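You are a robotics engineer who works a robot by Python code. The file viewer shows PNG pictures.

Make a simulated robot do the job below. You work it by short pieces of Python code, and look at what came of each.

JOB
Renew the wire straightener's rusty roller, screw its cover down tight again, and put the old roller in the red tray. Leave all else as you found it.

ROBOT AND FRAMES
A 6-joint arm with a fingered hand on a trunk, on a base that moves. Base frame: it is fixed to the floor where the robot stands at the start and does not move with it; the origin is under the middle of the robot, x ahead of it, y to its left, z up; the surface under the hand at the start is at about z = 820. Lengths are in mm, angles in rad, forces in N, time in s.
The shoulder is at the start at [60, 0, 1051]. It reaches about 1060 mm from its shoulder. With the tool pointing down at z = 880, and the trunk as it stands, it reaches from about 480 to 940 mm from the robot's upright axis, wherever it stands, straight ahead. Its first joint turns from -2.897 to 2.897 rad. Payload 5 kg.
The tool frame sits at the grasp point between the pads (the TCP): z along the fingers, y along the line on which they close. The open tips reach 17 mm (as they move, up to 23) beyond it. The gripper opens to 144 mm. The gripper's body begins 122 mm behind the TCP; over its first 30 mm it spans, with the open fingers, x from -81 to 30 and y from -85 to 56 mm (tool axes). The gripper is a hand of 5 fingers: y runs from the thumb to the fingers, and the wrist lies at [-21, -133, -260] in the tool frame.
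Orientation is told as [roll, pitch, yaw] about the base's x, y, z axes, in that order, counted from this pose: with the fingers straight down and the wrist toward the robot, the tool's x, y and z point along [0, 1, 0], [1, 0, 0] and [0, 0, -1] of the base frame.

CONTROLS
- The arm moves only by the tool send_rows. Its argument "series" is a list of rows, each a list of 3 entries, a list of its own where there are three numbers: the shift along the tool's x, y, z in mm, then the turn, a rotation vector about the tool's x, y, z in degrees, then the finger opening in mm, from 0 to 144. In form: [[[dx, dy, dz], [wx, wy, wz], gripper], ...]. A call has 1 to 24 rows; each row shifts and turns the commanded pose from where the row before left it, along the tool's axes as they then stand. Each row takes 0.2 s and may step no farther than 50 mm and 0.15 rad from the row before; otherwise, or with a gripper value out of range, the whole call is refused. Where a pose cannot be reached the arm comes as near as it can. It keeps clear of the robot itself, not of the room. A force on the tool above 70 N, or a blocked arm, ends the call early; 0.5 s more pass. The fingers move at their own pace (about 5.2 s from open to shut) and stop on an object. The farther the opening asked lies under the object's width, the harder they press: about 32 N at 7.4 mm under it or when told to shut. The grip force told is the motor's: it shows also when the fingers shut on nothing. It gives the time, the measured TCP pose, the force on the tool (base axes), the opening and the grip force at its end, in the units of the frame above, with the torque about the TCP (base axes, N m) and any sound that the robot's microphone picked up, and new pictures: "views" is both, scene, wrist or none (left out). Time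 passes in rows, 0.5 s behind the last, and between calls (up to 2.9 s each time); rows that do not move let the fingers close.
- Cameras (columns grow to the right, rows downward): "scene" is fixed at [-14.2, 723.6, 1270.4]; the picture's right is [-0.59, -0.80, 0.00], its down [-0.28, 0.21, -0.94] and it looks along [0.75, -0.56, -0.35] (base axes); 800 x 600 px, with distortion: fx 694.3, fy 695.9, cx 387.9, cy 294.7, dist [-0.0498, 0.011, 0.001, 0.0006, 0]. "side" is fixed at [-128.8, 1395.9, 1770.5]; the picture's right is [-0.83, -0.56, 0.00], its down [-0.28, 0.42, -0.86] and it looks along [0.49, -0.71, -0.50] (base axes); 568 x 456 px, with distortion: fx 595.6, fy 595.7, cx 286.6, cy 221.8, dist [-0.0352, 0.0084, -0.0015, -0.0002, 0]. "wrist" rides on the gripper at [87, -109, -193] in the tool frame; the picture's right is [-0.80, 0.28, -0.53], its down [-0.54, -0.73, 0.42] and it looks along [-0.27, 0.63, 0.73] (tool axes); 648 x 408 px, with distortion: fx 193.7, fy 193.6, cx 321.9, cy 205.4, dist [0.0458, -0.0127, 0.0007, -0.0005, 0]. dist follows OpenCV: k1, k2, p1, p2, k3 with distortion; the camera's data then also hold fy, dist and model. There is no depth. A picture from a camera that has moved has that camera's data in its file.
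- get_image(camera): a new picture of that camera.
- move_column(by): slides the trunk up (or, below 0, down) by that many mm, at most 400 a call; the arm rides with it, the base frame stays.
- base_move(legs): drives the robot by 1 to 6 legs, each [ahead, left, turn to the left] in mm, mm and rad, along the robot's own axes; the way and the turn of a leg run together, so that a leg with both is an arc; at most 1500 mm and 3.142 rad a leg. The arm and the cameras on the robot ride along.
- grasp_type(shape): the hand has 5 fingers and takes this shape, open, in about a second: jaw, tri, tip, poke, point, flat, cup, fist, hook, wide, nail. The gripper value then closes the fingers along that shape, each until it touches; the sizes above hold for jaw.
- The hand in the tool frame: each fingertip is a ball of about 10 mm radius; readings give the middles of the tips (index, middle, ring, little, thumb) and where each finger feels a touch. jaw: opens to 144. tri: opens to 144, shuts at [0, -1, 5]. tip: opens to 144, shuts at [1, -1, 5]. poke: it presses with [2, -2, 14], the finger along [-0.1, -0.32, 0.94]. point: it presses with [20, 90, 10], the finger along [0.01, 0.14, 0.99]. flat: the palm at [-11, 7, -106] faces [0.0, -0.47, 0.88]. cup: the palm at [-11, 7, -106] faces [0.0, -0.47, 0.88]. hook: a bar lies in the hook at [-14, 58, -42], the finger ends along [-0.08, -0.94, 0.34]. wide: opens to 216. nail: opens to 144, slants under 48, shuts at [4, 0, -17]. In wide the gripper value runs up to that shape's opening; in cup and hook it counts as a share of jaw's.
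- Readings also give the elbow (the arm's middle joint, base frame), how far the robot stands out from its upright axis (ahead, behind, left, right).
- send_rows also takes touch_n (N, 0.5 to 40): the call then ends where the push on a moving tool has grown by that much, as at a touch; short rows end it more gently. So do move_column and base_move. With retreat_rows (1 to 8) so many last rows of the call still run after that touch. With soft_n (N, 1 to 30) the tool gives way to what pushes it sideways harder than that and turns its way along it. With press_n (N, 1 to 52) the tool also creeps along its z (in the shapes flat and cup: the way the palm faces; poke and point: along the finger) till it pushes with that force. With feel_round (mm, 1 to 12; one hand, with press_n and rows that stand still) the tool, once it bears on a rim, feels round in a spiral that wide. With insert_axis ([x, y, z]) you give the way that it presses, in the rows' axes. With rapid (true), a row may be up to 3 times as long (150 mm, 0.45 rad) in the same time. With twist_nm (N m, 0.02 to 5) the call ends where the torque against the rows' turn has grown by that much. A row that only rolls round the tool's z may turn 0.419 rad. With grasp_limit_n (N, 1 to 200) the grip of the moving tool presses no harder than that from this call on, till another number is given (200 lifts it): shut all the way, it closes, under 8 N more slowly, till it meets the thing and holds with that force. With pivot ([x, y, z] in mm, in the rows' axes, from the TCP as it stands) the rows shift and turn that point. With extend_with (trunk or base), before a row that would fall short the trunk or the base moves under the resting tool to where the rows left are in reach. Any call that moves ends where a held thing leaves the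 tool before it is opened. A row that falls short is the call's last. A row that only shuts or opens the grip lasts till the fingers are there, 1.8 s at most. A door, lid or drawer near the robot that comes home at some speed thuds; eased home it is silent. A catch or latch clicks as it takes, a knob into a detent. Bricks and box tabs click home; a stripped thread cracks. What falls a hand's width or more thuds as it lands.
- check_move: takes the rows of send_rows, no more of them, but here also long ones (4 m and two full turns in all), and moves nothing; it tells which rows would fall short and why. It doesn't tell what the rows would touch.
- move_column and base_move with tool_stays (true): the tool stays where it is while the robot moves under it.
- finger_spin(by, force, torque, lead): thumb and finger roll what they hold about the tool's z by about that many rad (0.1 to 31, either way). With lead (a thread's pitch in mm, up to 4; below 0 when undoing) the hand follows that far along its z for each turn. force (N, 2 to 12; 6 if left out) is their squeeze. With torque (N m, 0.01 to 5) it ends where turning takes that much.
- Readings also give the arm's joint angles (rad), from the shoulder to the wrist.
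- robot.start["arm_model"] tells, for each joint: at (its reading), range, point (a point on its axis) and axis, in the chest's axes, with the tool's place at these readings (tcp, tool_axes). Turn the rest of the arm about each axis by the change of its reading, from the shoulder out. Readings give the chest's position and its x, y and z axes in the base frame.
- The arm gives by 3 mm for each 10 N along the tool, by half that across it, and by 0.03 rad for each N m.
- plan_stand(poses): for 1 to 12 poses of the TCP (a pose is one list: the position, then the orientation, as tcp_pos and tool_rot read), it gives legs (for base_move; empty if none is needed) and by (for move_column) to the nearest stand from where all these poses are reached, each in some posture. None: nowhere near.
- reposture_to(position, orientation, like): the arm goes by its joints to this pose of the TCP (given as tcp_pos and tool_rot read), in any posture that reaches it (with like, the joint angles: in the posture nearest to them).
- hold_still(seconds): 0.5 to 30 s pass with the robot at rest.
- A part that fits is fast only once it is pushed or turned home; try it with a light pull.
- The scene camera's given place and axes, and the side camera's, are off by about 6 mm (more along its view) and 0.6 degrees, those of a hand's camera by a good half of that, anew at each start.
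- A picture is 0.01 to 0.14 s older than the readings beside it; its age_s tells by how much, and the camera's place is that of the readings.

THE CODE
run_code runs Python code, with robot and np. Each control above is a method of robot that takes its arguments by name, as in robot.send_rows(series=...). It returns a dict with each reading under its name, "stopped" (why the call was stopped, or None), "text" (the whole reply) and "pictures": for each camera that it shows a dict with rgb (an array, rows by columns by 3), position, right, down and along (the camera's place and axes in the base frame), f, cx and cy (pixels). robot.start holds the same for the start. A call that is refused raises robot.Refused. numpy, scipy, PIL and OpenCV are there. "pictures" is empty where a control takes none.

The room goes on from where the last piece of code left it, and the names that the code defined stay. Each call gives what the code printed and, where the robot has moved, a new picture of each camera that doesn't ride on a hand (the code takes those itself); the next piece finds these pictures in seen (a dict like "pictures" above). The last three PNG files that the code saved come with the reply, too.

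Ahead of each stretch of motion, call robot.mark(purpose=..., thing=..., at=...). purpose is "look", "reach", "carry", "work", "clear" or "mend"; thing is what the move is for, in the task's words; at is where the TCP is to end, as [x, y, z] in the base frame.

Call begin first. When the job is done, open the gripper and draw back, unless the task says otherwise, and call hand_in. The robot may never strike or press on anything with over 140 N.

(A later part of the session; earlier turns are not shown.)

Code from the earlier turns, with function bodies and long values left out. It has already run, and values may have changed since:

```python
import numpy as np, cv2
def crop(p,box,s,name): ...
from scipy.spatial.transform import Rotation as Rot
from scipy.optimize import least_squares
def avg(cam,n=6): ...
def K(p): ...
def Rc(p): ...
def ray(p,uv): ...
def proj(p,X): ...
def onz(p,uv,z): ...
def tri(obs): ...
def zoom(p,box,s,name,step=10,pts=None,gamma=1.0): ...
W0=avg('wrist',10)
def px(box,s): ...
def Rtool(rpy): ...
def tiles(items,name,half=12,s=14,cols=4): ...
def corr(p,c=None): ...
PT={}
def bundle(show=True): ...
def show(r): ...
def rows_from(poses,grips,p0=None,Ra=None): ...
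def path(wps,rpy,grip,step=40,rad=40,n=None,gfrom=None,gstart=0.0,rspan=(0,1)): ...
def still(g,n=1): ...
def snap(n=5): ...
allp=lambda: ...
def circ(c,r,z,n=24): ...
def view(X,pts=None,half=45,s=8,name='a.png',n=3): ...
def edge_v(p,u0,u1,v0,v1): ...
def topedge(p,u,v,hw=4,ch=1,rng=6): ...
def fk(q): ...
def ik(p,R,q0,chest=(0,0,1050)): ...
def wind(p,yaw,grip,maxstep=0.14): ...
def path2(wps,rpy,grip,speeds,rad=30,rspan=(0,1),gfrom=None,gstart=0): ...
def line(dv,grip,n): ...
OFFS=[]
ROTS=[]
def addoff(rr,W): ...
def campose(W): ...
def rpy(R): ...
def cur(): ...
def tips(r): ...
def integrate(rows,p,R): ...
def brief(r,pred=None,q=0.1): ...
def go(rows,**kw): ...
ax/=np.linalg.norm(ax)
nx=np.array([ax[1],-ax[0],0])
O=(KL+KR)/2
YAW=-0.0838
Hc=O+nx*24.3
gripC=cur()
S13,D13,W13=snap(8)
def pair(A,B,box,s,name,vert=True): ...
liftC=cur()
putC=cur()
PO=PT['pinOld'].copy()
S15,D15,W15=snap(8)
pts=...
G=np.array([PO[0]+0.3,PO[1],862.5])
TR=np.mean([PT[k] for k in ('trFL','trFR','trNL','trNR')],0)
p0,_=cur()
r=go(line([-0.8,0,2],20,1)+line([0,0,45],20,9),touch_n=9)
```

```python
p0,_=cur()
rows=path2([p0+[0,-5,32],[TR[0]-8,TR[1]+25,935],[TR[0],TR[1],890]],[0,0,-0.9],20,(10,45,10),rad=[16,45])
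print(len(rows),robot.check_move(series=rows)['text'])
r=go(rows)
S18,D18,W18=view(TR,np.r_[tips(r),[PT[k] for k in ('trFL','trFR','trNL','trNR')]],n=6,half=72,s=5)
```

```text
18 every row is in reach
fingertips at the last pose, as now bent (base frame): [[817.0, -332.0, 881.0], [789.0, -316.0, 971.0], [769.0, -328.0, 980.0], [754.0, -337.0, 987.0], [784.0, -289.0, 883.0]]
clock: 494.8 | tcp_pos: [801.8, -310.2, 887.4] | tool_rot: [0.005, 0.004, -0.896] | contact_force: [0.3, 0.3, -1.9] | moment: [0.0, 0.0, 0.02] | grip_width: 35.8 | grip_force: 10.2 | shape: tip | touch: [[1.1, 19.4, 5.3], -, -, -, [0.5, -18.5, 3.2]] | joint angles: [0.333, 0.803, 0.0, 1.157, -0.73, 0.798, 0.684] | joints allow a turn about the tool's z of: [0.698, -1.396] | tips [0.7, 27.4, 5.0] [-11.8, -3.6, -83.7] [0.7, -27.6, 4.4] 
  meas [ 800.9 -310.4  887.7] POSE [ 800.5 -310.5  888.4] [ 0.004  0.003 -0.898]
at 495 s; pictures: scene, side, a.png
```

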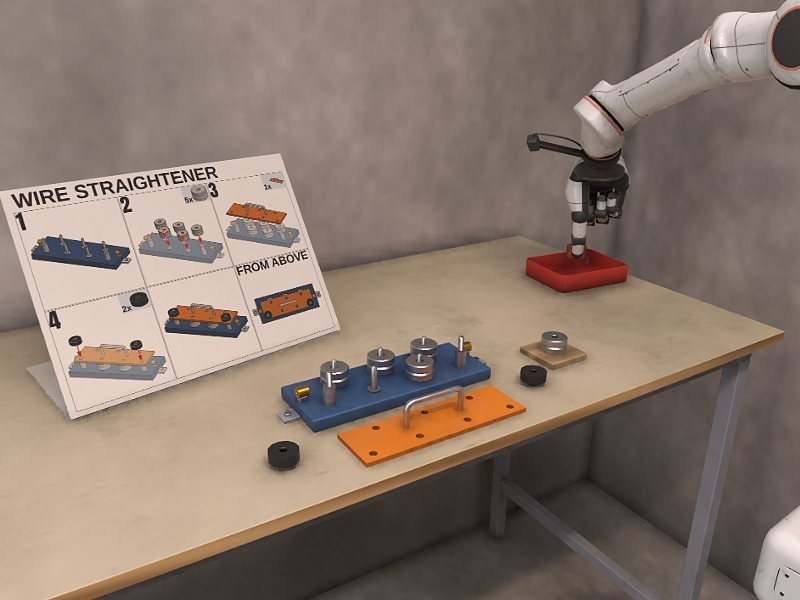

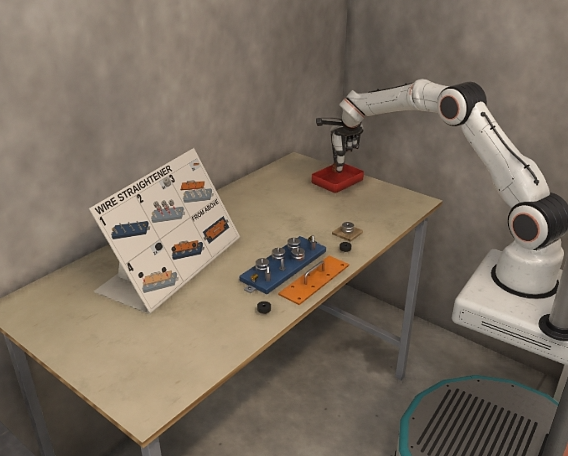

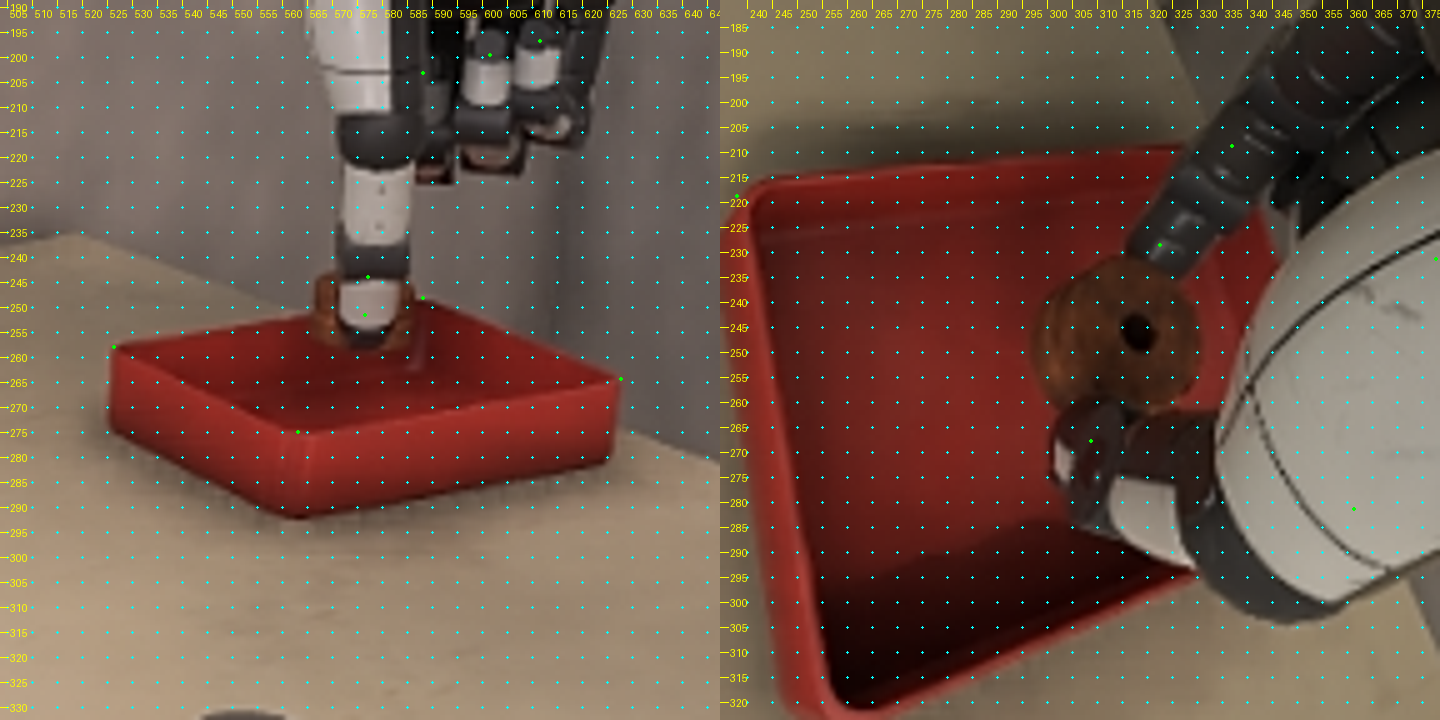

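```python
r=go(line([0,0,-35],20,7)+line([0,0,-14],20,8),touch_n=3)
if r['stopped'] and cur()[0][2]<853:
    robot.mark(purpose='clear',thing='rusty roller',at=cur()[0].round(0).tolist())
    r=go(still(48))
    N=PT['new'].copy()
    robot.mark(purpose='reach',thing='new roller',at=N.round(0).tolist())
    p0,_=cur()
    r=go(path2([p0+[0,0,70],[N[0]+5,N[1]-8,920],[N[0],N[1],880]],[0,0,-0.45],48,(10,45,6),rad=[30,35]))
    S19,D19,W19=view(N,np.r_[tips(r),circ(N,18.5,N[2]),[N]],n=8)
    zoom(S19,(505,225,645,305),8,'b.png')
```

```text
clock: 497.9 | tcp_pos: [801.9, -307.7, 846.4] | tool_rot: [0.005, 0.004, -0.899] | contact_force: [0.0, 0.6, -0.5] | moment: [0.01, 0.0, 0.02] | grip_width: 37.5 | grip_force: 10.0 | shape: tip | touch: [[2.8, 18.8, 4.5], -, -, -, [1.6, -19.6, 4.3]] | joint angles: [0.332, 0.848, 0.0, 1.185, -0.761, 0.724, 0.77] | joints allow a turn about the tool's z of: [0.698, -0.349] | stopped in row 13: the force on the tool changed by as much as was asked; the commanded pose now lies on the row's line, as far along as the tool got | tips [0.7, 27.4, 5.0] [-11.8, -3.6, -83.7] [0.6, -27.0, 3.3] 
  meas [ 800.8 -308.3  846. ] POSE [ 800.8 -308.3  846. ] [ 0.005  0.005 -0.9  ]
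clock: 499.4 | tcp_pos: [801.4, -308.2, 846.1] | tool_rot: [0.005, 0.004, -0.896] | contact_force: [-0.5, -0.3, -0.3] | mean force: [0.08, 0.03, -0.08] | moment: [0.03, -0.01, -0.02] | grip_width: 49.2 | grip_force: 0.0 | shape: tip | joint angles: [0.333, 0.846, 0.0, 1.187, -0.759, 0.723, 0.768] | joints allow a turn about the tool's z of: [0.698, -0.349] | tips [1.5, 33.6, 4.6] [-12.3, -5.7, -68.8] [0.2, -35.6, 4.6] 
  meas [ 801.3 -309.4  846.1] POSE [ 801.1 -308.8  846. ] [ 0.005  0.005 -0.898]
clock: 503.4 | tcp_pos: [594.1, -17.4, 879.8] | tool_rot: [0.002, 0.001, -0.455] | contact_force: [-0.3, 0.0, 0.0] | moment: [0.02, -0.02, 0.02] | grip_width: 49.2 | grip_force: 0.1 | shape: tip | joint angles: [-0.051, 0.12, 0.0, 2.217, -1.052, 0.422, 1.222] | joints allow a turn about the tool's z of: [3.316, -0.175] | tips [-0.2, 34.4, 4.9] [-13.4, -5.8, -67.1] [0.2, -35.6, 4.6] 
  meas [594.3 -17.8 880.8] POSE [594.3 -16.9 880.5] [ 0.001  0.001 -0.453]
at 503 s; pictures: scene, side, a.png, b.png
```

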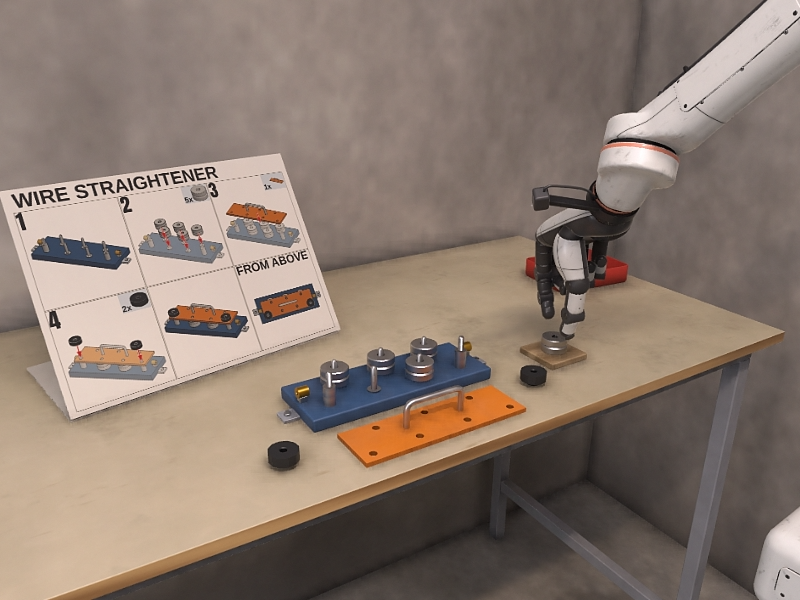

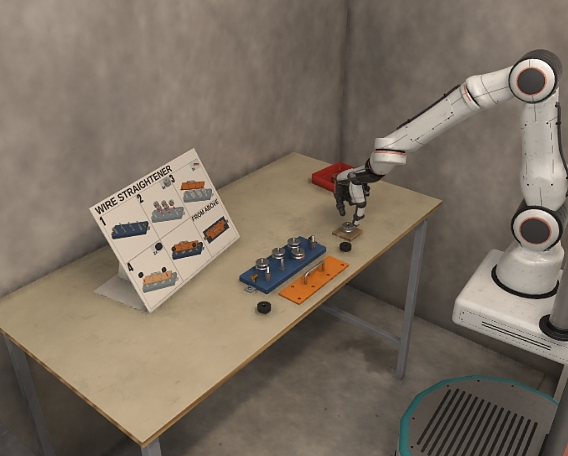

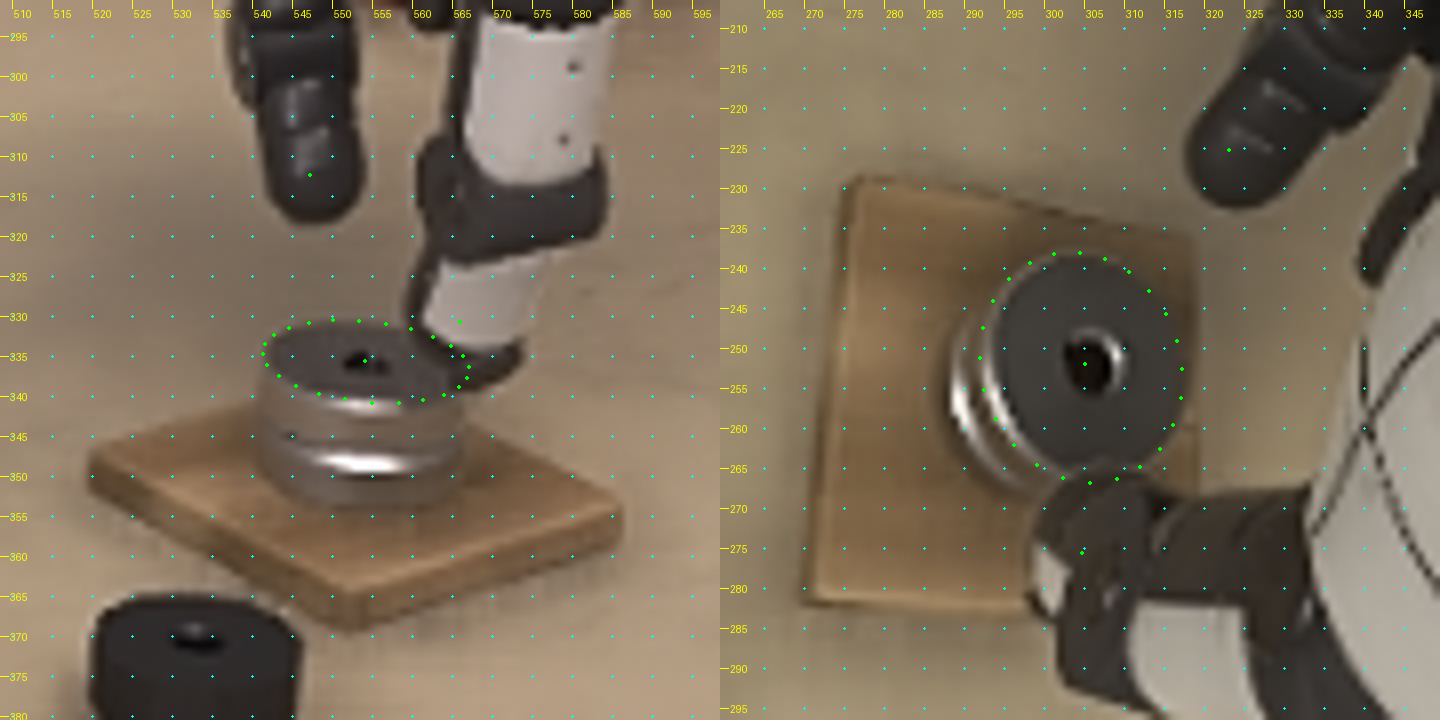

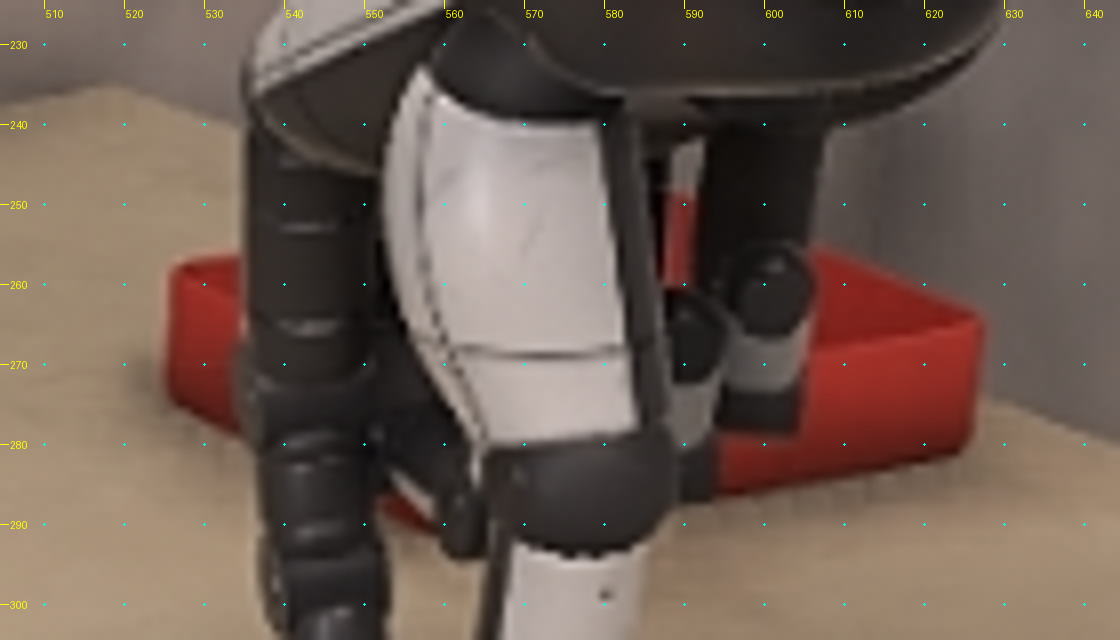

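```python
def WT():
    M=Rot.from_matrix(np.array(ROTS)).mean().as_matrix()
    p=dict(W0);p['position']=np.mean(OFFS,0);p['right'],p['down'],p['along']=M;return corr(p)
def Wat(W,pose=None):
    p,R=cur() if pose is None else pose; t=WT(); q=dict(W); q['position']=p+R@t['position']
    for k in ('right','down','along'): q[k]=R@t[k]
    return q
print(np.mean(OFFS,0),np.std(OFFS,0),len(OFFS))
print('old gripped',onz(WT(),(318.2,246.3),0.3),'old lifted',onz(WT(),(317.7,245.5),0.3))
print('knob R held',onz(WT(),(319.3,246.6),0.6),'knob L held',onz(WT(),(317.8,247),1.5))
print('new',onz(WT(),(305.9,251.6),cur()[0][2]-853.1),onz(Wat(W19),(305.9,251.6),853.1),N)
print(proj(WT(),[[0,34.2,5],[0,-35.4,4.4],[0,27.5,5.5]]))
```

```text
[  87.03880608 -109.08168452 -193.28401937] [0.84549305 0.86283312 0.95774741] 35
old gripped [ 0.21650866 -0.2239673   0.3       ] old lifted [1.18334625 0.33644728 0.3       ]
knob R held [-1.41389059  0.38148     0.6       ] knob L held [-0.12804498 -0.6405498   1.5       ]
new [ 2.07181913 -1.03543704 27.40268868] [594.23725677 -14.52592276 853.1       ] [594.22575972 -15.33675247 853.12381263]
[[324.33095509 225.0320622 ]
 [306.66402159 275.02208883]
 [322.67306811 229.20343884]]
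at 503 s; pictures: none, as the robot has not moved
```

```python
r=go(path2([[594.2,-14.9,853.3]],[0,0,-0.45],48,(6,10,3)))
if np.linalg.norm(r['contact_force'])<3: r=go(still(20,2),grasp_limit_n=10)
S20,D20,W20=view(N,np.r_[tips(r),[N]],n=8)
```

```text
clock: 505.0 | tcp_pos: [594.2, -15.3, 852.5] | tool_rot: [0.001, 0.002, -0.445] | contact_force: [-0.6, -0.3, -1.3] | moment: [0.02, -0.04, -0.01] | grip_width: 49.2 | grip_force: 0.1 | shape: tip | joint angles: [-0.054, 0.178, 0.0, 2.231, -1.21, 0.377, 1.41] | joints allow a turn about the tool's z of: [3.316, -0.175] | tips [-0.2, 34.4, 4.9] [-13.4, -5.8, -67.1] [0.2, -35.6, 4.6] 
  meas [594.4 -15.3 852.6] POSE [594.3 -15.1 853. ] [ 0.     0.001 -0.448]
clock: 506.5 | tcp_pos: [594.2, -15.5, 852.4] | tool_rot: [-0.001, 0.0, -0.445] | contact_force: [0.1, 0.0, -0.3] | mean force: [0.0, 0.28, 0.19] | moment: [-0.01, -0.02, 0.0] | grip_width: 33.2 | grip_force: 9.7 | shape: tip | touch: [[0.1, 19.0, 5.8], -, -, -, [0.8, -17.9, 4.2]] | joint angles: [-0.054, 0.178, 0.0, 2.232, -1.213, 0.375, 1.414] | joints allow a turn about the tool's z of: [3.316, -0.175] | tips [0.8, 26.1, 6.0] [-12.2, -5.7, -78.9] [-0.1, -27.7, 3.6] 
  meas [594.5 -15.5 852.5] POSE [594.4 -15.2 852.8] [-0.     0.001 -0.447]
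at 506 s; pictures: scene, side, a.png
```

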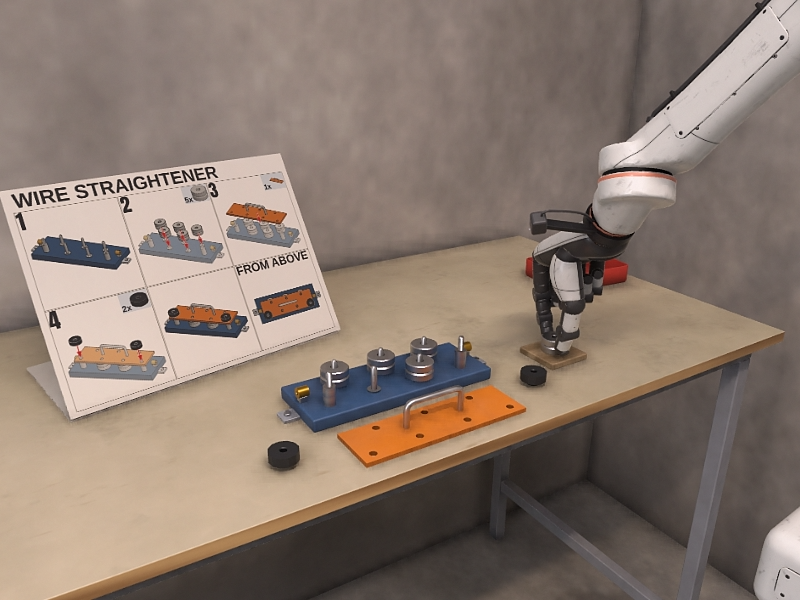

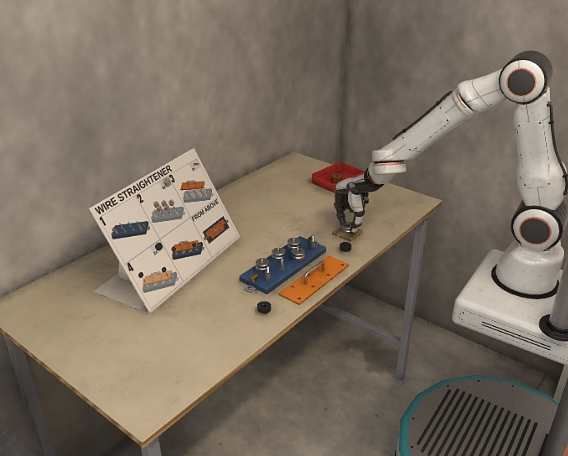

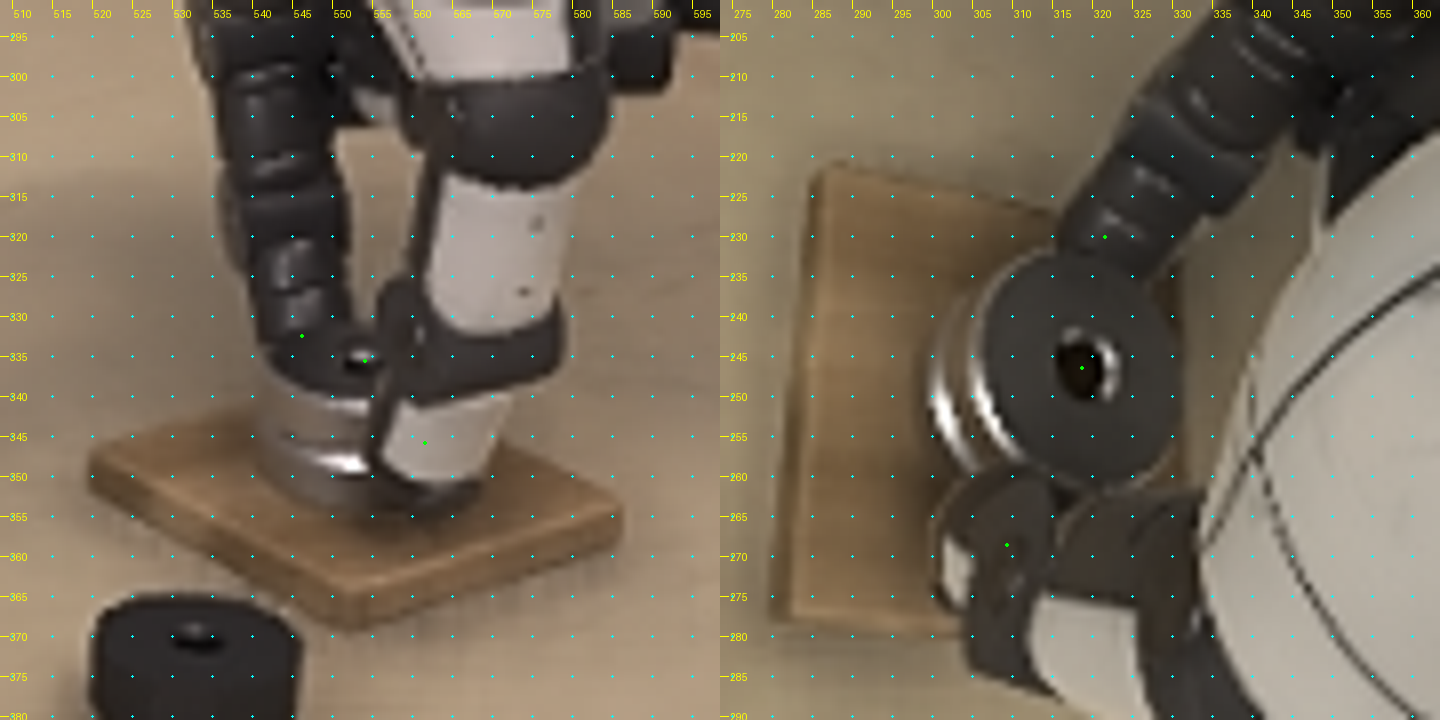

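```python
robot.mark(purpose='carry',thing='new roller',at=[638,276,862])
p0,_=cur()
r=go(path2([p0+[0,0,80],[PO[0],PO[1],935],[PO[0],PO[1],902]],[0,0,YAW],20,(6,40,4),rad=[40,25],rspan=(.1,.9)))
S21,D21,W21=snap(8)
p,R=cur()
pts=np.r_[circ(PO,18,p[2]+.3),circ(PO,18,p[2]-20.5),[[PO[0],PO[1],z] for z in (p[2]+.3,873.5,839)]]
tiles([(S21,proj(corr(S21),PO+[0,0,10])[0],proj(corr(S21),pts)),(W21,(310,248),proj(Wat(W21),pts))],'a.png',half=36,s=11,cols=2)
```

```text
clock: 510.1 | tcp_pos: [637.2, 278.9, 900.0] | tool_rot: [-0.001, 0.003, -0.086] | contact_force: [0.1, 0.0, -1.1] | moment: [0.01, -0.02, 0.02] | grip_width: 33.3 | grip_force: 10.0 | shape: tip | touch: [[-0.1, 18.5, 5.7], -, -, -, [0.5, -18.9, 3.5]] | joint angles: [-0.545, 0.356, 0.0, 1.836, -0.927, 0.621, 1.059] | joints allow a turn about the tool's z of: [2.094, -0.175] | tips [1.5, 25.7, 5.2] [-12.0, -3.0, -83.4] [-0.1, -27.7, 3.6] 
  meas [636.8 278.1 900.6] POSE [637.2 277.3 901.2] [-0.     0.001 -0.085]
at 510 s; pictures: scene, side, a.png
```

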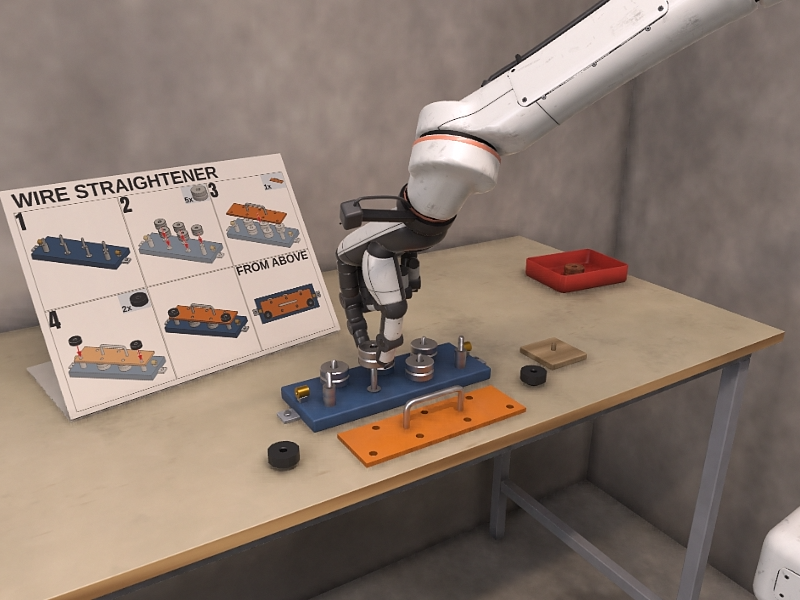

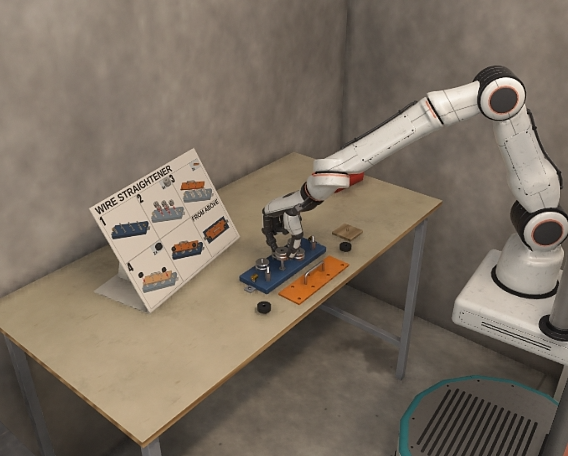

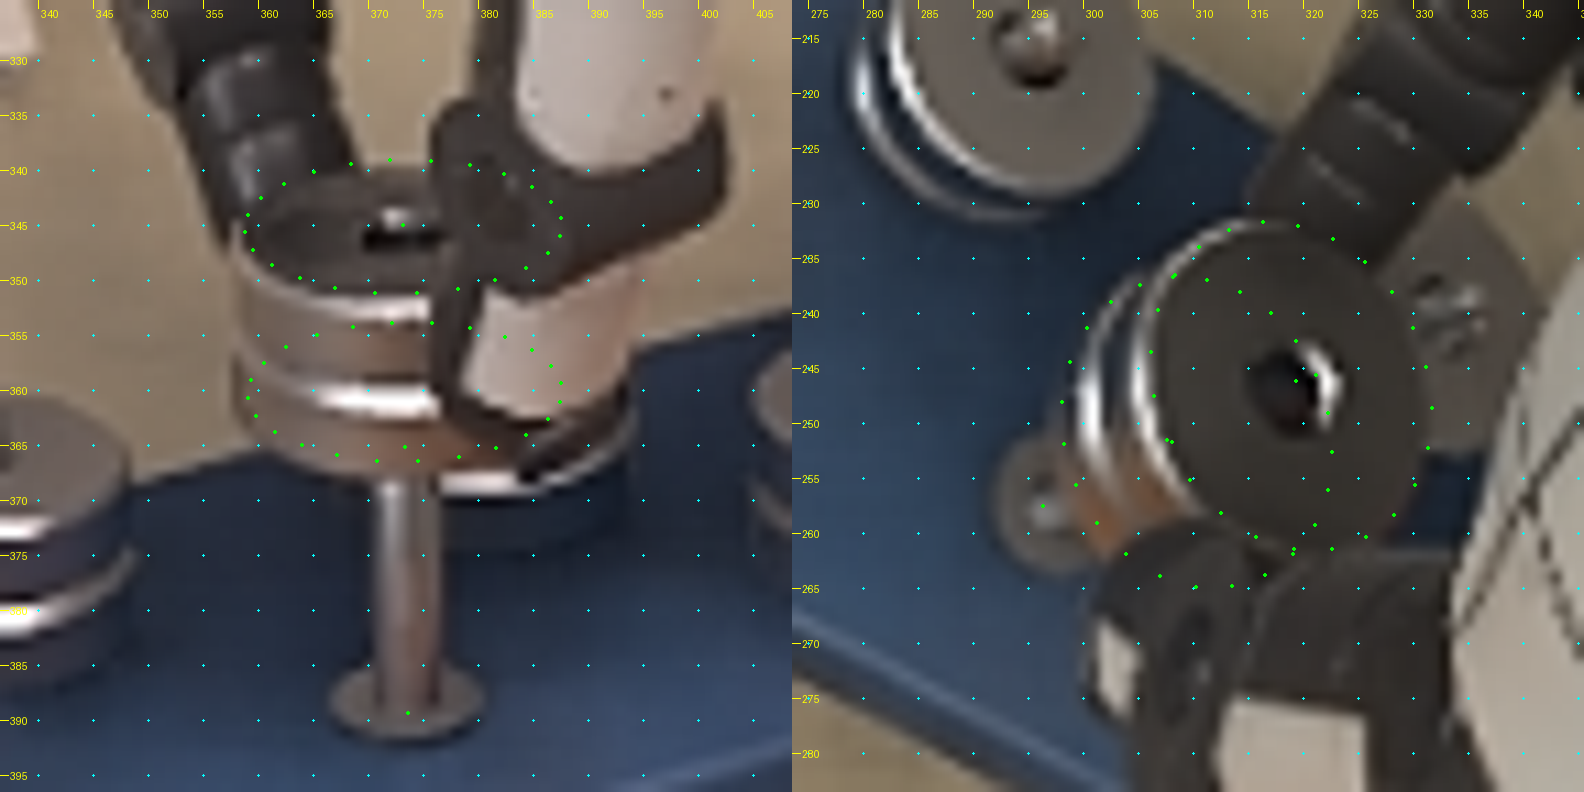

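```python
r=go(line([0.8,-0.9,-2],20,1)+line([0,0,-10],20,4)+line([0,0,-20],20,4)+line([0,0,-10],20,6),touch_n=4)
S22,D22,W22=view(PO,tips(r),n=5)
```

```text
clock: 513.8 | tcp_pos: [638.8, 276.7, 862.1] | tool_rot: [-0.001, 0.003, -0.086] | contact_force: [0.2, 0.4, -0.3] | moment: [-0.05, 0.0, 0.02] | grip_width: 33.8 | grip_force: 9.9 | shape: tip | touch: [[-0.1, 18.9, 5.2], -, -, -, [1.4, -18.5, 3.6]] | joint angles: [-0.541, 0.415, 0.0, 1.859, -1.018, 0.553, 1.199] | joints allow a turn about the tool's z of: [2.094, -0.175] | stopped in row 15: the force on the tool changed by as much as was asked; the commanded pose now lies on the row's line, as far along as the tool got | tips [1.5, 25.7, 5.2] [-12.0, -3.0, -83.4] [-0.1, -27.7, 3.6] 
  meas [638.9 276.6 862.2] POSE [638.9 276.6 862.2] [-0.002  0.002 -0.086]
at 514 s; pictures: scene, side, a.png
```

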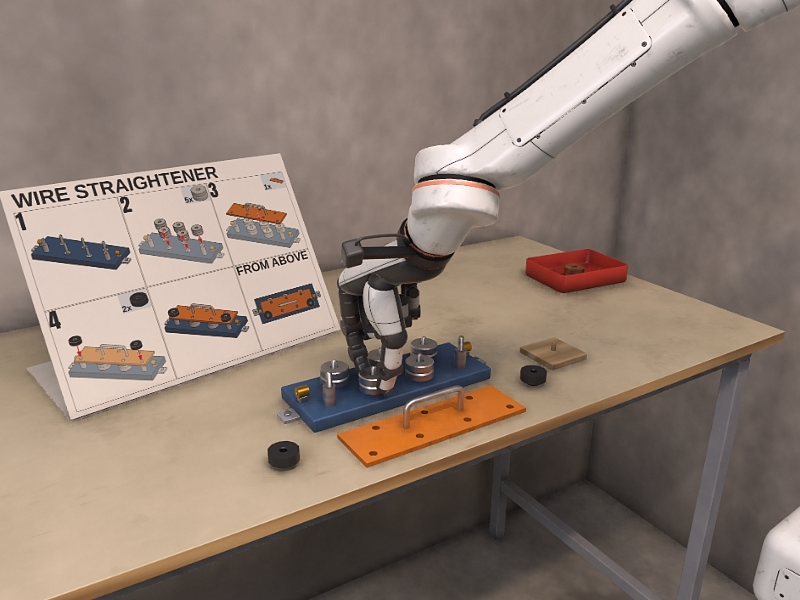

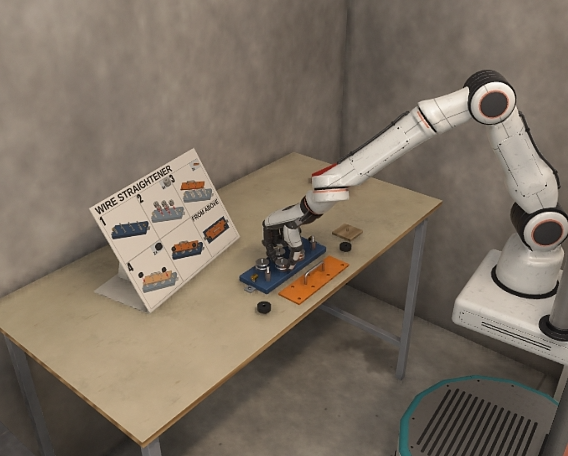

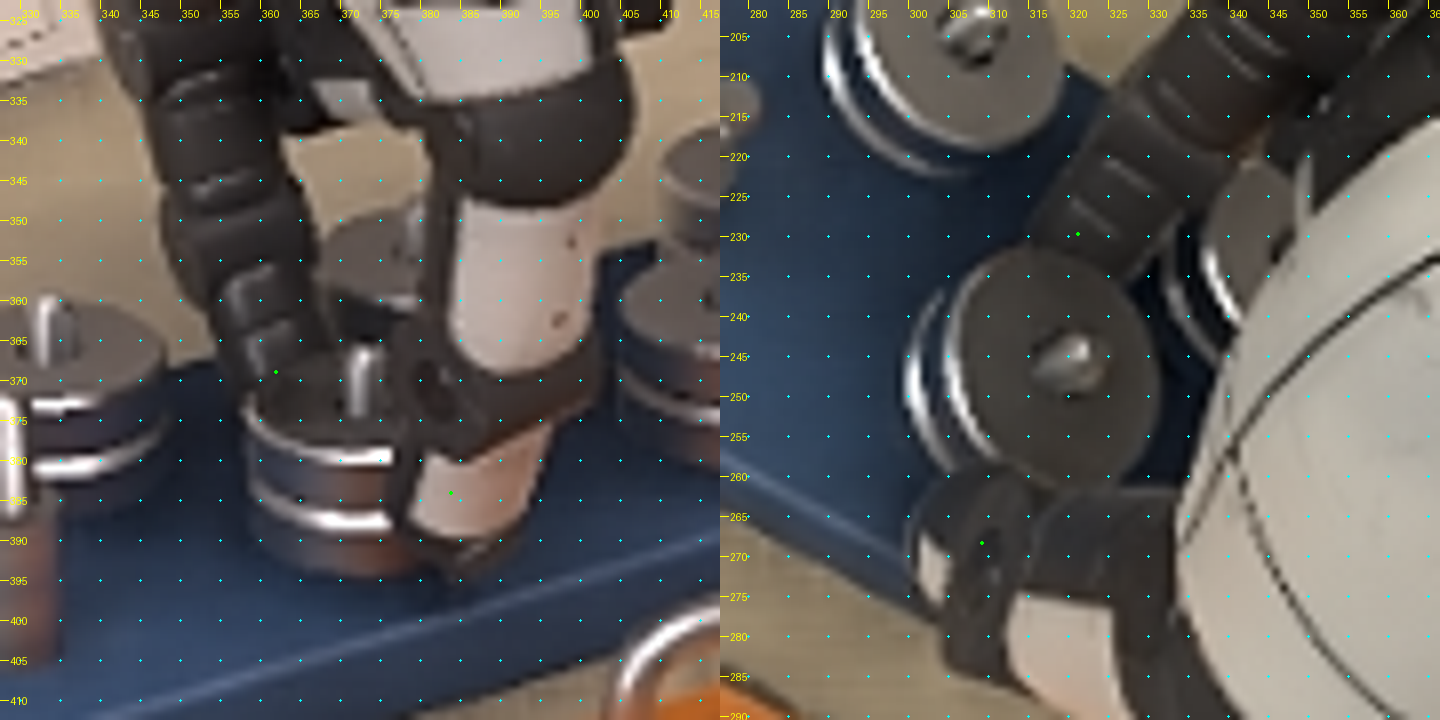

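```python
robot.mark(purpose='clear',thing='new roller',at=cur()[0].round(0).tolist())
r=go(still(47))
robot.mark(purpose='reach',thing='cover handle',at=putC[0].round(0).tolist())
p0,_=cur()
r=go(path2([p0+[0,0,60],[putC[0][0],putC[0][1],922]],[0,0,YAW],47,(8,25,8),rad=[30]))
r=brief(robot.grasp_type(shape='tri'),cur(),0.02)
S23,D23,W23=snap(8)
from scipy.ndimage import map_coordinates
ZC=869.8
Rdev=np.array([nx,ax,[0,0,1]]).T; Odev=np.array([O[0],O[1],ZC])
HOLES=np.array([[0,100,0],[0,-100,0],[3.2,35,0],[3.2,-35,0],[45.3,70,0],[45.3,0,0],[45.3,-70,0]],float)
HB=np.array([24.3,0,34.])
def covpts(x,L):
    # x: shift of the handle's middle (device axes) and rotation (deg) about it
    return Odev+((np.array(L,float)-HB)@Rot.from_rotvec(np.radians(x[3:6])).as_matrix().T+HB+x[:3])@Rdev.T
def covmodel():
    L=[circ(h,4.7 if i<2 else 4.3,0,10) for i,h in enumerate(HOLES)]
    L+= [np.c_[np.full(20,a),np.linspace(-116,116,20),np.zeros(20)] for a in (-12.4,57.3)]+[np.c_[np.linspace(-12.4,57.3,8),np.full(8,b),np.zeros(8)] for b in (-116,116)]
    return np.concatenate(L)
x0=np.r_[Rdev.T@(putC[0]-gripC[0])+[0,0,1],0,0,-1.0]
zoom(S21,(325,370,540,475),7,'a.png',pts=proj(corr(S21),covpts(x0,covmodel())))
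zoom(W23,(150,150,400,370),6,'b.png',pts=proj(Wat(W23),covpts(x0,covmodel())))
```

```text
clock: 515.3 | tcp_pos: [637.9, 276.1, 861.4] | tool_rot: [-0.001, 0.003, -0.086] | contact_force: [0.0, -0.4, 0.5] | mean force: [0.54, 0.17, 0.02] | moment: [0.0, -0.02, 0.0] | grip_width: 46.9 | grip_force: 0.1 | shape: tip | joint angles: [-0.541, 0.414, 0.0, 1.862, -1.019, 0.553, 1.204] | joints allow a turn about the tool's z of: [2.094, -0.175] | tips [0.5, 34.4, 5.8] [-12.4, -6.1, -68.3] [-0.2, -33.8, 4.3] 
  meas [637.5 276.1 862.3] POSE [638.2 276.3 862.3] [-0.002  0.002 -0.086]
clock: 517.4 | tcp_pos: [550.8, 248.8, 920.8] | tool_rot: [0.0, -0.009, -0.086] | contact_force: [-0.4, -0.3, -0.6] | moment: [0.01, -0.03, 0.01] | grip_width: 47.3 | grip_force: 0.1 | shape: tip | joint angles: [-0.59, 0.105, 0.0, 2.117, -0.998, 0.623, 1.169] | joints allow a turn about the tool's z of: [3.316, -0.175] | tips [0.5, 34.4, 5.8] [-12.0, -6.2, -67.1] [-0.5, -35.1, 3.7] 
  meas [551.2 249.  921.1] POSE [552.  248.8 921.6] [ 0.    -0.004 -0.085]
clock: 518.3 | tcp_pos: [550.8, 249.0, 920.9] | tool_rot: [0.0, -0.007, -0.086] | contact_force: [0.0, 1.1, -1.2] | moment: [0.03, -0.02, 0.03] | grip_width: 134.8 | grip_force: 0.0 | shape: tri | joint angles: [-0.59, 0.106, 0.0, 2.114, -0.991, 0.625, 1.162] | tips [10.5, 78.1, 5.8] [-13.7, 78.2, 6.5] [0.4, -82.5, 3.4] 
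  meas [551.2 249.  921.6] POSE [551.7 248.9 921.6] [-0.    -0.005 -0.085]
at 530 s; pictures: scene, side, a.png, b.png
```

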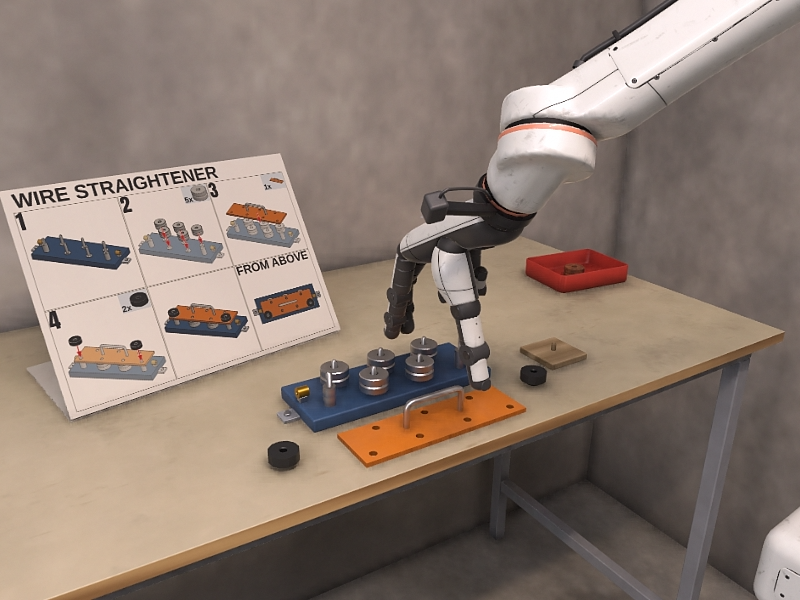

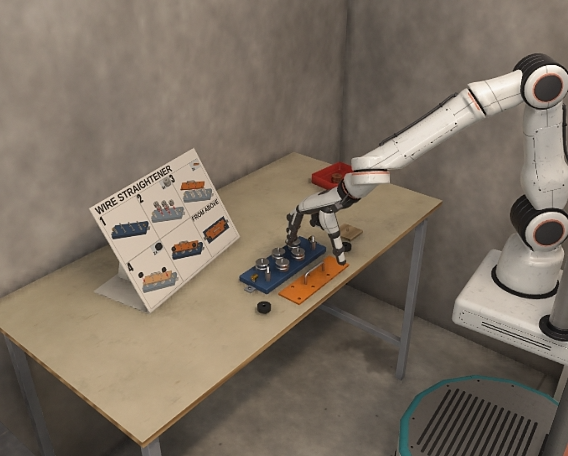

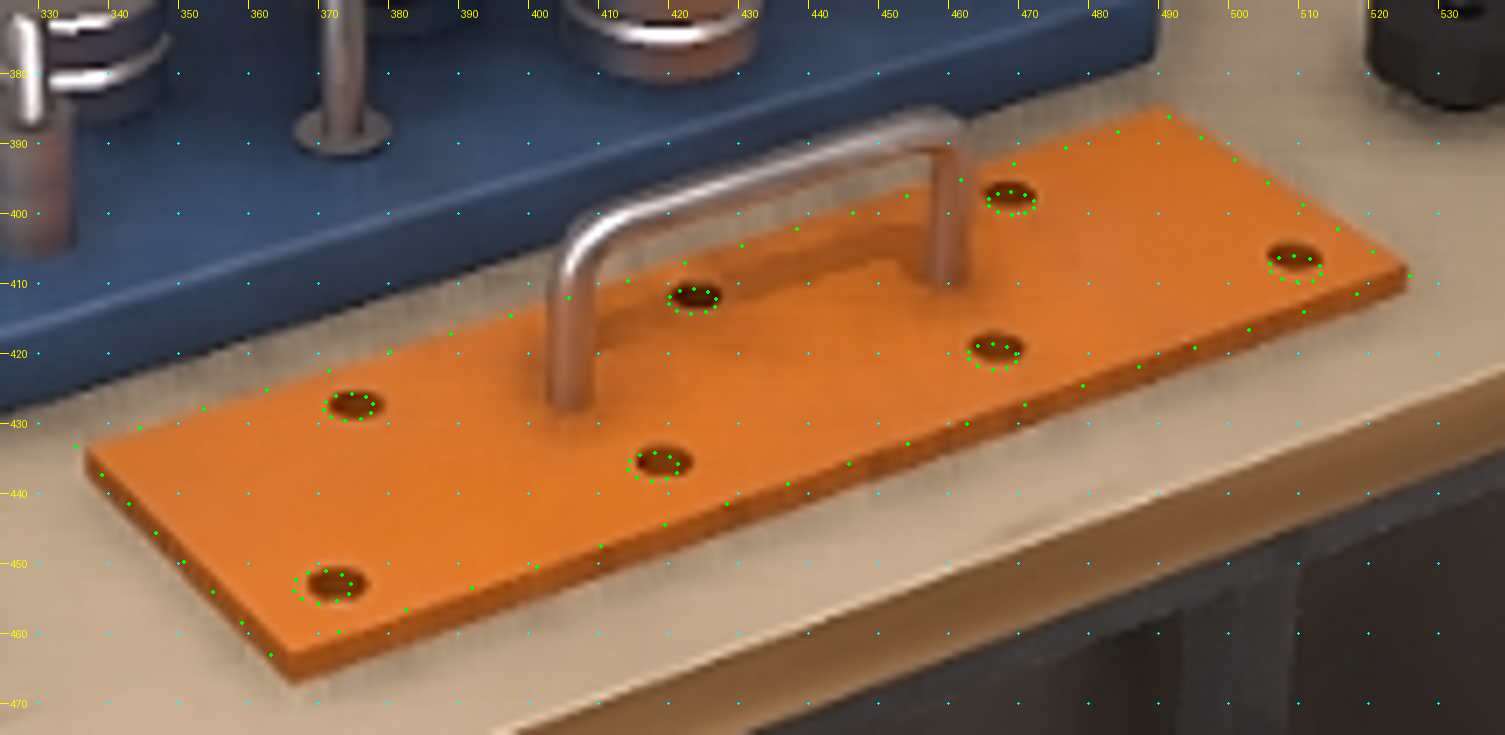

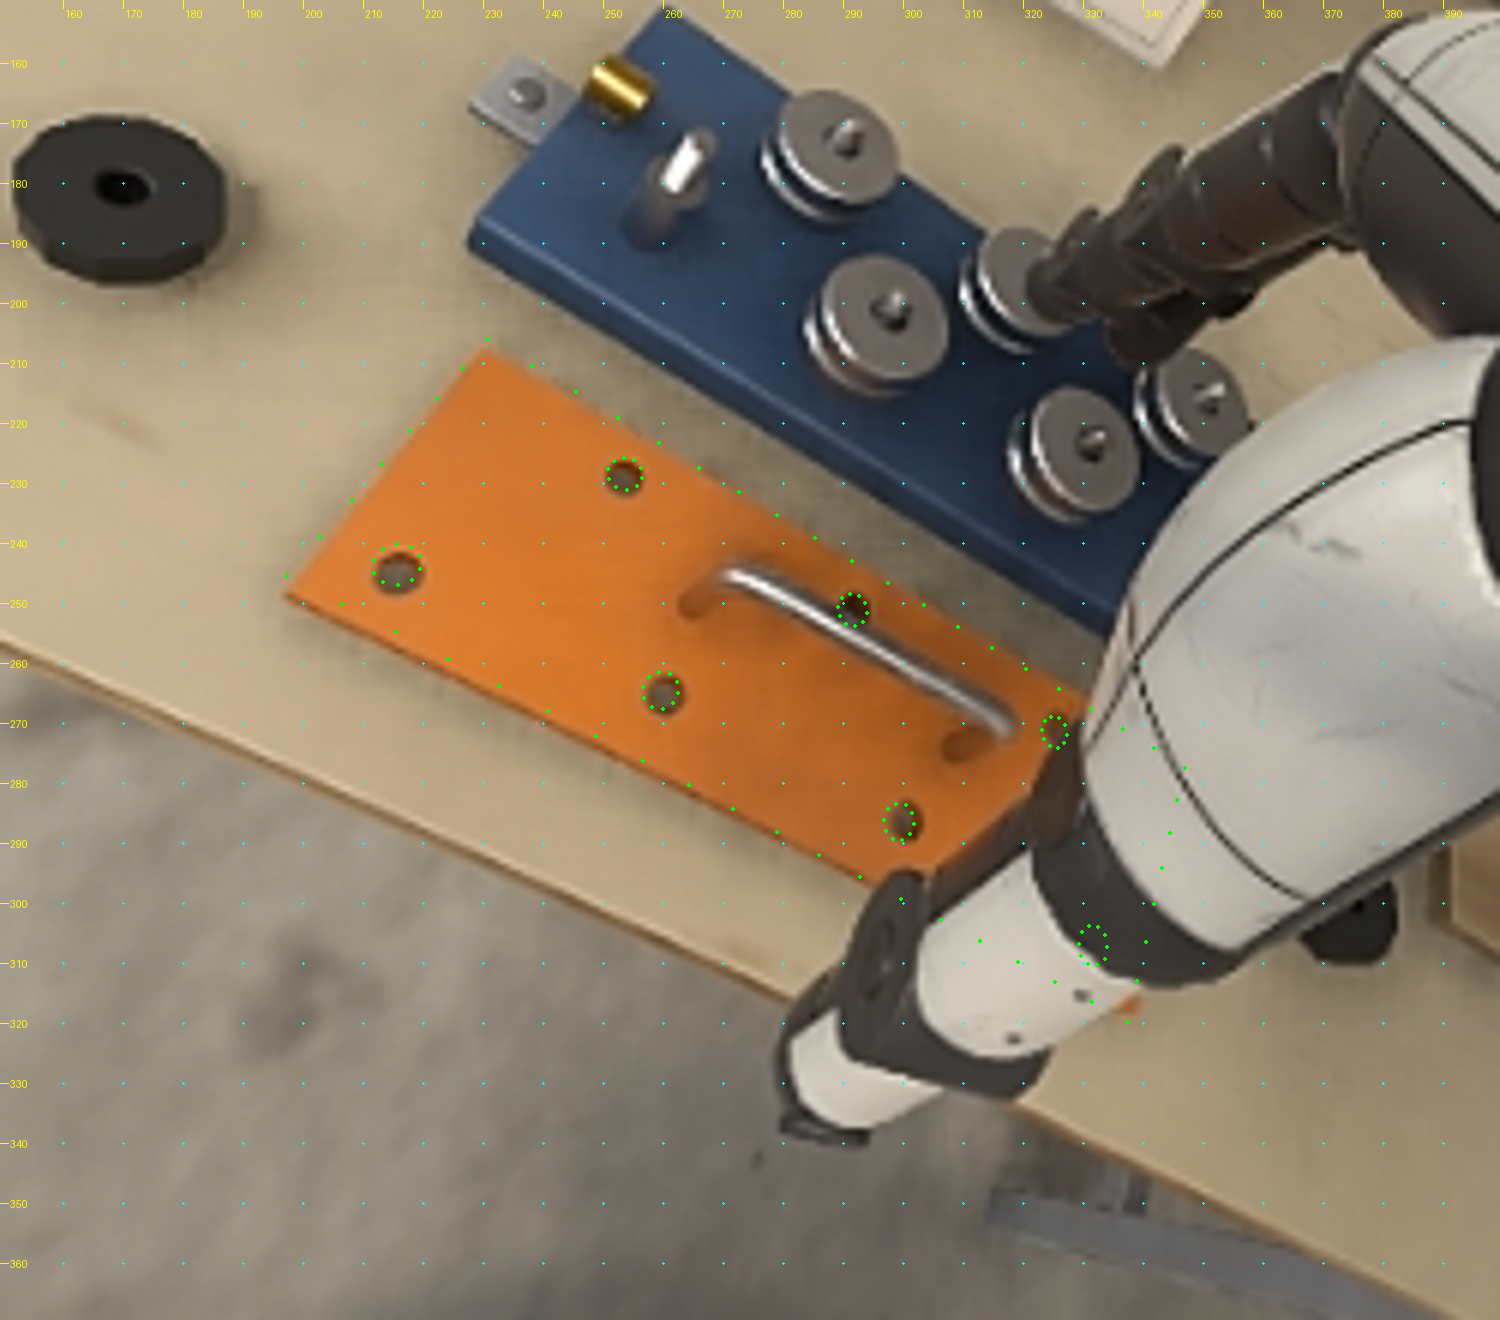

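```python
def hole(p,uv,ru=6,rv=4.2):
    a=p['rgb'][...,0].astype(float); c=np.array(uv,float)
    for it in range(5):
        g=np.mgrid[-1:1:41j,-1:1:41j]; rr=np.hypot(*g); U=c[0]+g[1]*ru;V=c[1]+g[0]*rv
        val=map_coordinates(a,[V,U],order=1); bg=np.median(val[(rr>.85)&(rr<=1)]); lo=np.percentile(val[rr<.8],15)
        wgt=np.clip((bg-val)/(bg-lo+1e-6)-.25,0,.5)*(rr<=1); c=np.array([(U*wgt).sum(),(V*wgt).sum()])/wgt.sum()
    return c
def fitcover(S,W,x0,pose=None,iS=range(7),iW=(0,2,4),flat=False,show=None):
    cs=corr(S);cw=Wat(W,pose) if W is not None else None
    x=np.array(x0,float);iS=list(iS);iW=list(iW)
    for it in range(2):
        us=np.array([hole(S,u) for u in proj(cs,covpts(x,HOLES[iS]))])
        uw=np.array([hole(W,u,6.5,6.5) for u in proj(cw,covpts(x,HOLES[iW]))]) if cw else None
        def f(y):
            o=[((proj(cs,covpts(y,HOLES[iS]))-us)/.2).ravel(),(y-x0)/([3,3,.3 if flat else 1.5]+([.05,.05,3] if flat else [2,2,3]))]
            if cw: o.append(((proj(cw,covpts(y,HOLES[iW]))-uw)/.5).ravel())
            return np.concatenate(o)
        s_=least_squares(f,x);x=s_.x
    print('cover',x.round(2),'sd',np.sqrt(np.diag(np.linalg.inv(s_.jac.T@s_.jac))).round(2),'res',np.abs(proj(cs,covpts(x,HOLES[iS]))-us).max().round(2), (proj(cw,covpts(x,HOLES[iW]))-uw).round(1).tolist() if cw else '')
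    print('  hole offsets',((covpts(x,HOLES[:2])-covpts(np.zeros(6),HOLES[:2]))@Rdev).round(2).tolist())
    return x
xl=fitcover(S13,W13,[0,0,30,0,0,0],liftC,iW=(0,1,2,3,4))
xl=fitcover(S13,None,[0,0,30,0,0,0],liftC)
x0[5]=0
xt=fitcover(S21,W23,x0,iW=(0,2,3,4))
xt=fitcover(S21,None,x0,flat=True)
print(covpts(xt,[HB]),putC[0],gripC[0],Hc)
```

```text
cover [-1.23 -0.49 30.87  1.92 -2.03  0.55] sd [0.32 0.19 0.19 0.1  0.28 0.12] res 1.26 [[-1.0, -0.7], [-0.4, -0.4], [-0.1, -0.8], [0.1, -0.4], [-0.3, -1.0]]
  hole offsets [[-1.03, 0.37, 33.37], [1.01, 0.49, 26.71]]
cover [-1.56 -0.19 31.08  1.95 -2.08  0.56] sd [1.4  0.8  0.73 0.13 0.28 0.19] res 1.25 
  hole offsets [[-1.35, 0.69, 33.62], [0.73, 0.81, 26.85]]
cover [-104.4    -1.1   -43.43    0.16    0.      0.45] sd [0.36 0.24 0.27 0.11 0.28 0.11] res 0.47 [[-0.1, 0.2], [0.1, -0.1], [0.1, -0.2], [0.0, -0.0]]
  hole offsets [[-105.2, -1.2, -43.15], [-103.61, -1.2, -43.7]]
cover [-1.0305e+02 -1.9700e+00 -4.4420e+01  1.0000e-02 -0.0000e+00  3.1000e-01] sd [0.4  0.29 0.28 0.05 0.05 0.1 ] res 0.51 
  hole offsets [[-103.59, -2.1, -44.41], [-102.51, -2.09, -44.44]]
[[552.88896205 246.19670627 859.37724587]] [552.75092528 248.55140884 861.1036179 ] [656.76875665 239.85699754 906.60440203] [655.74324992 239.53235634 903.5       ]
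at 530 s; pictures: none, as the robot has not moved
```

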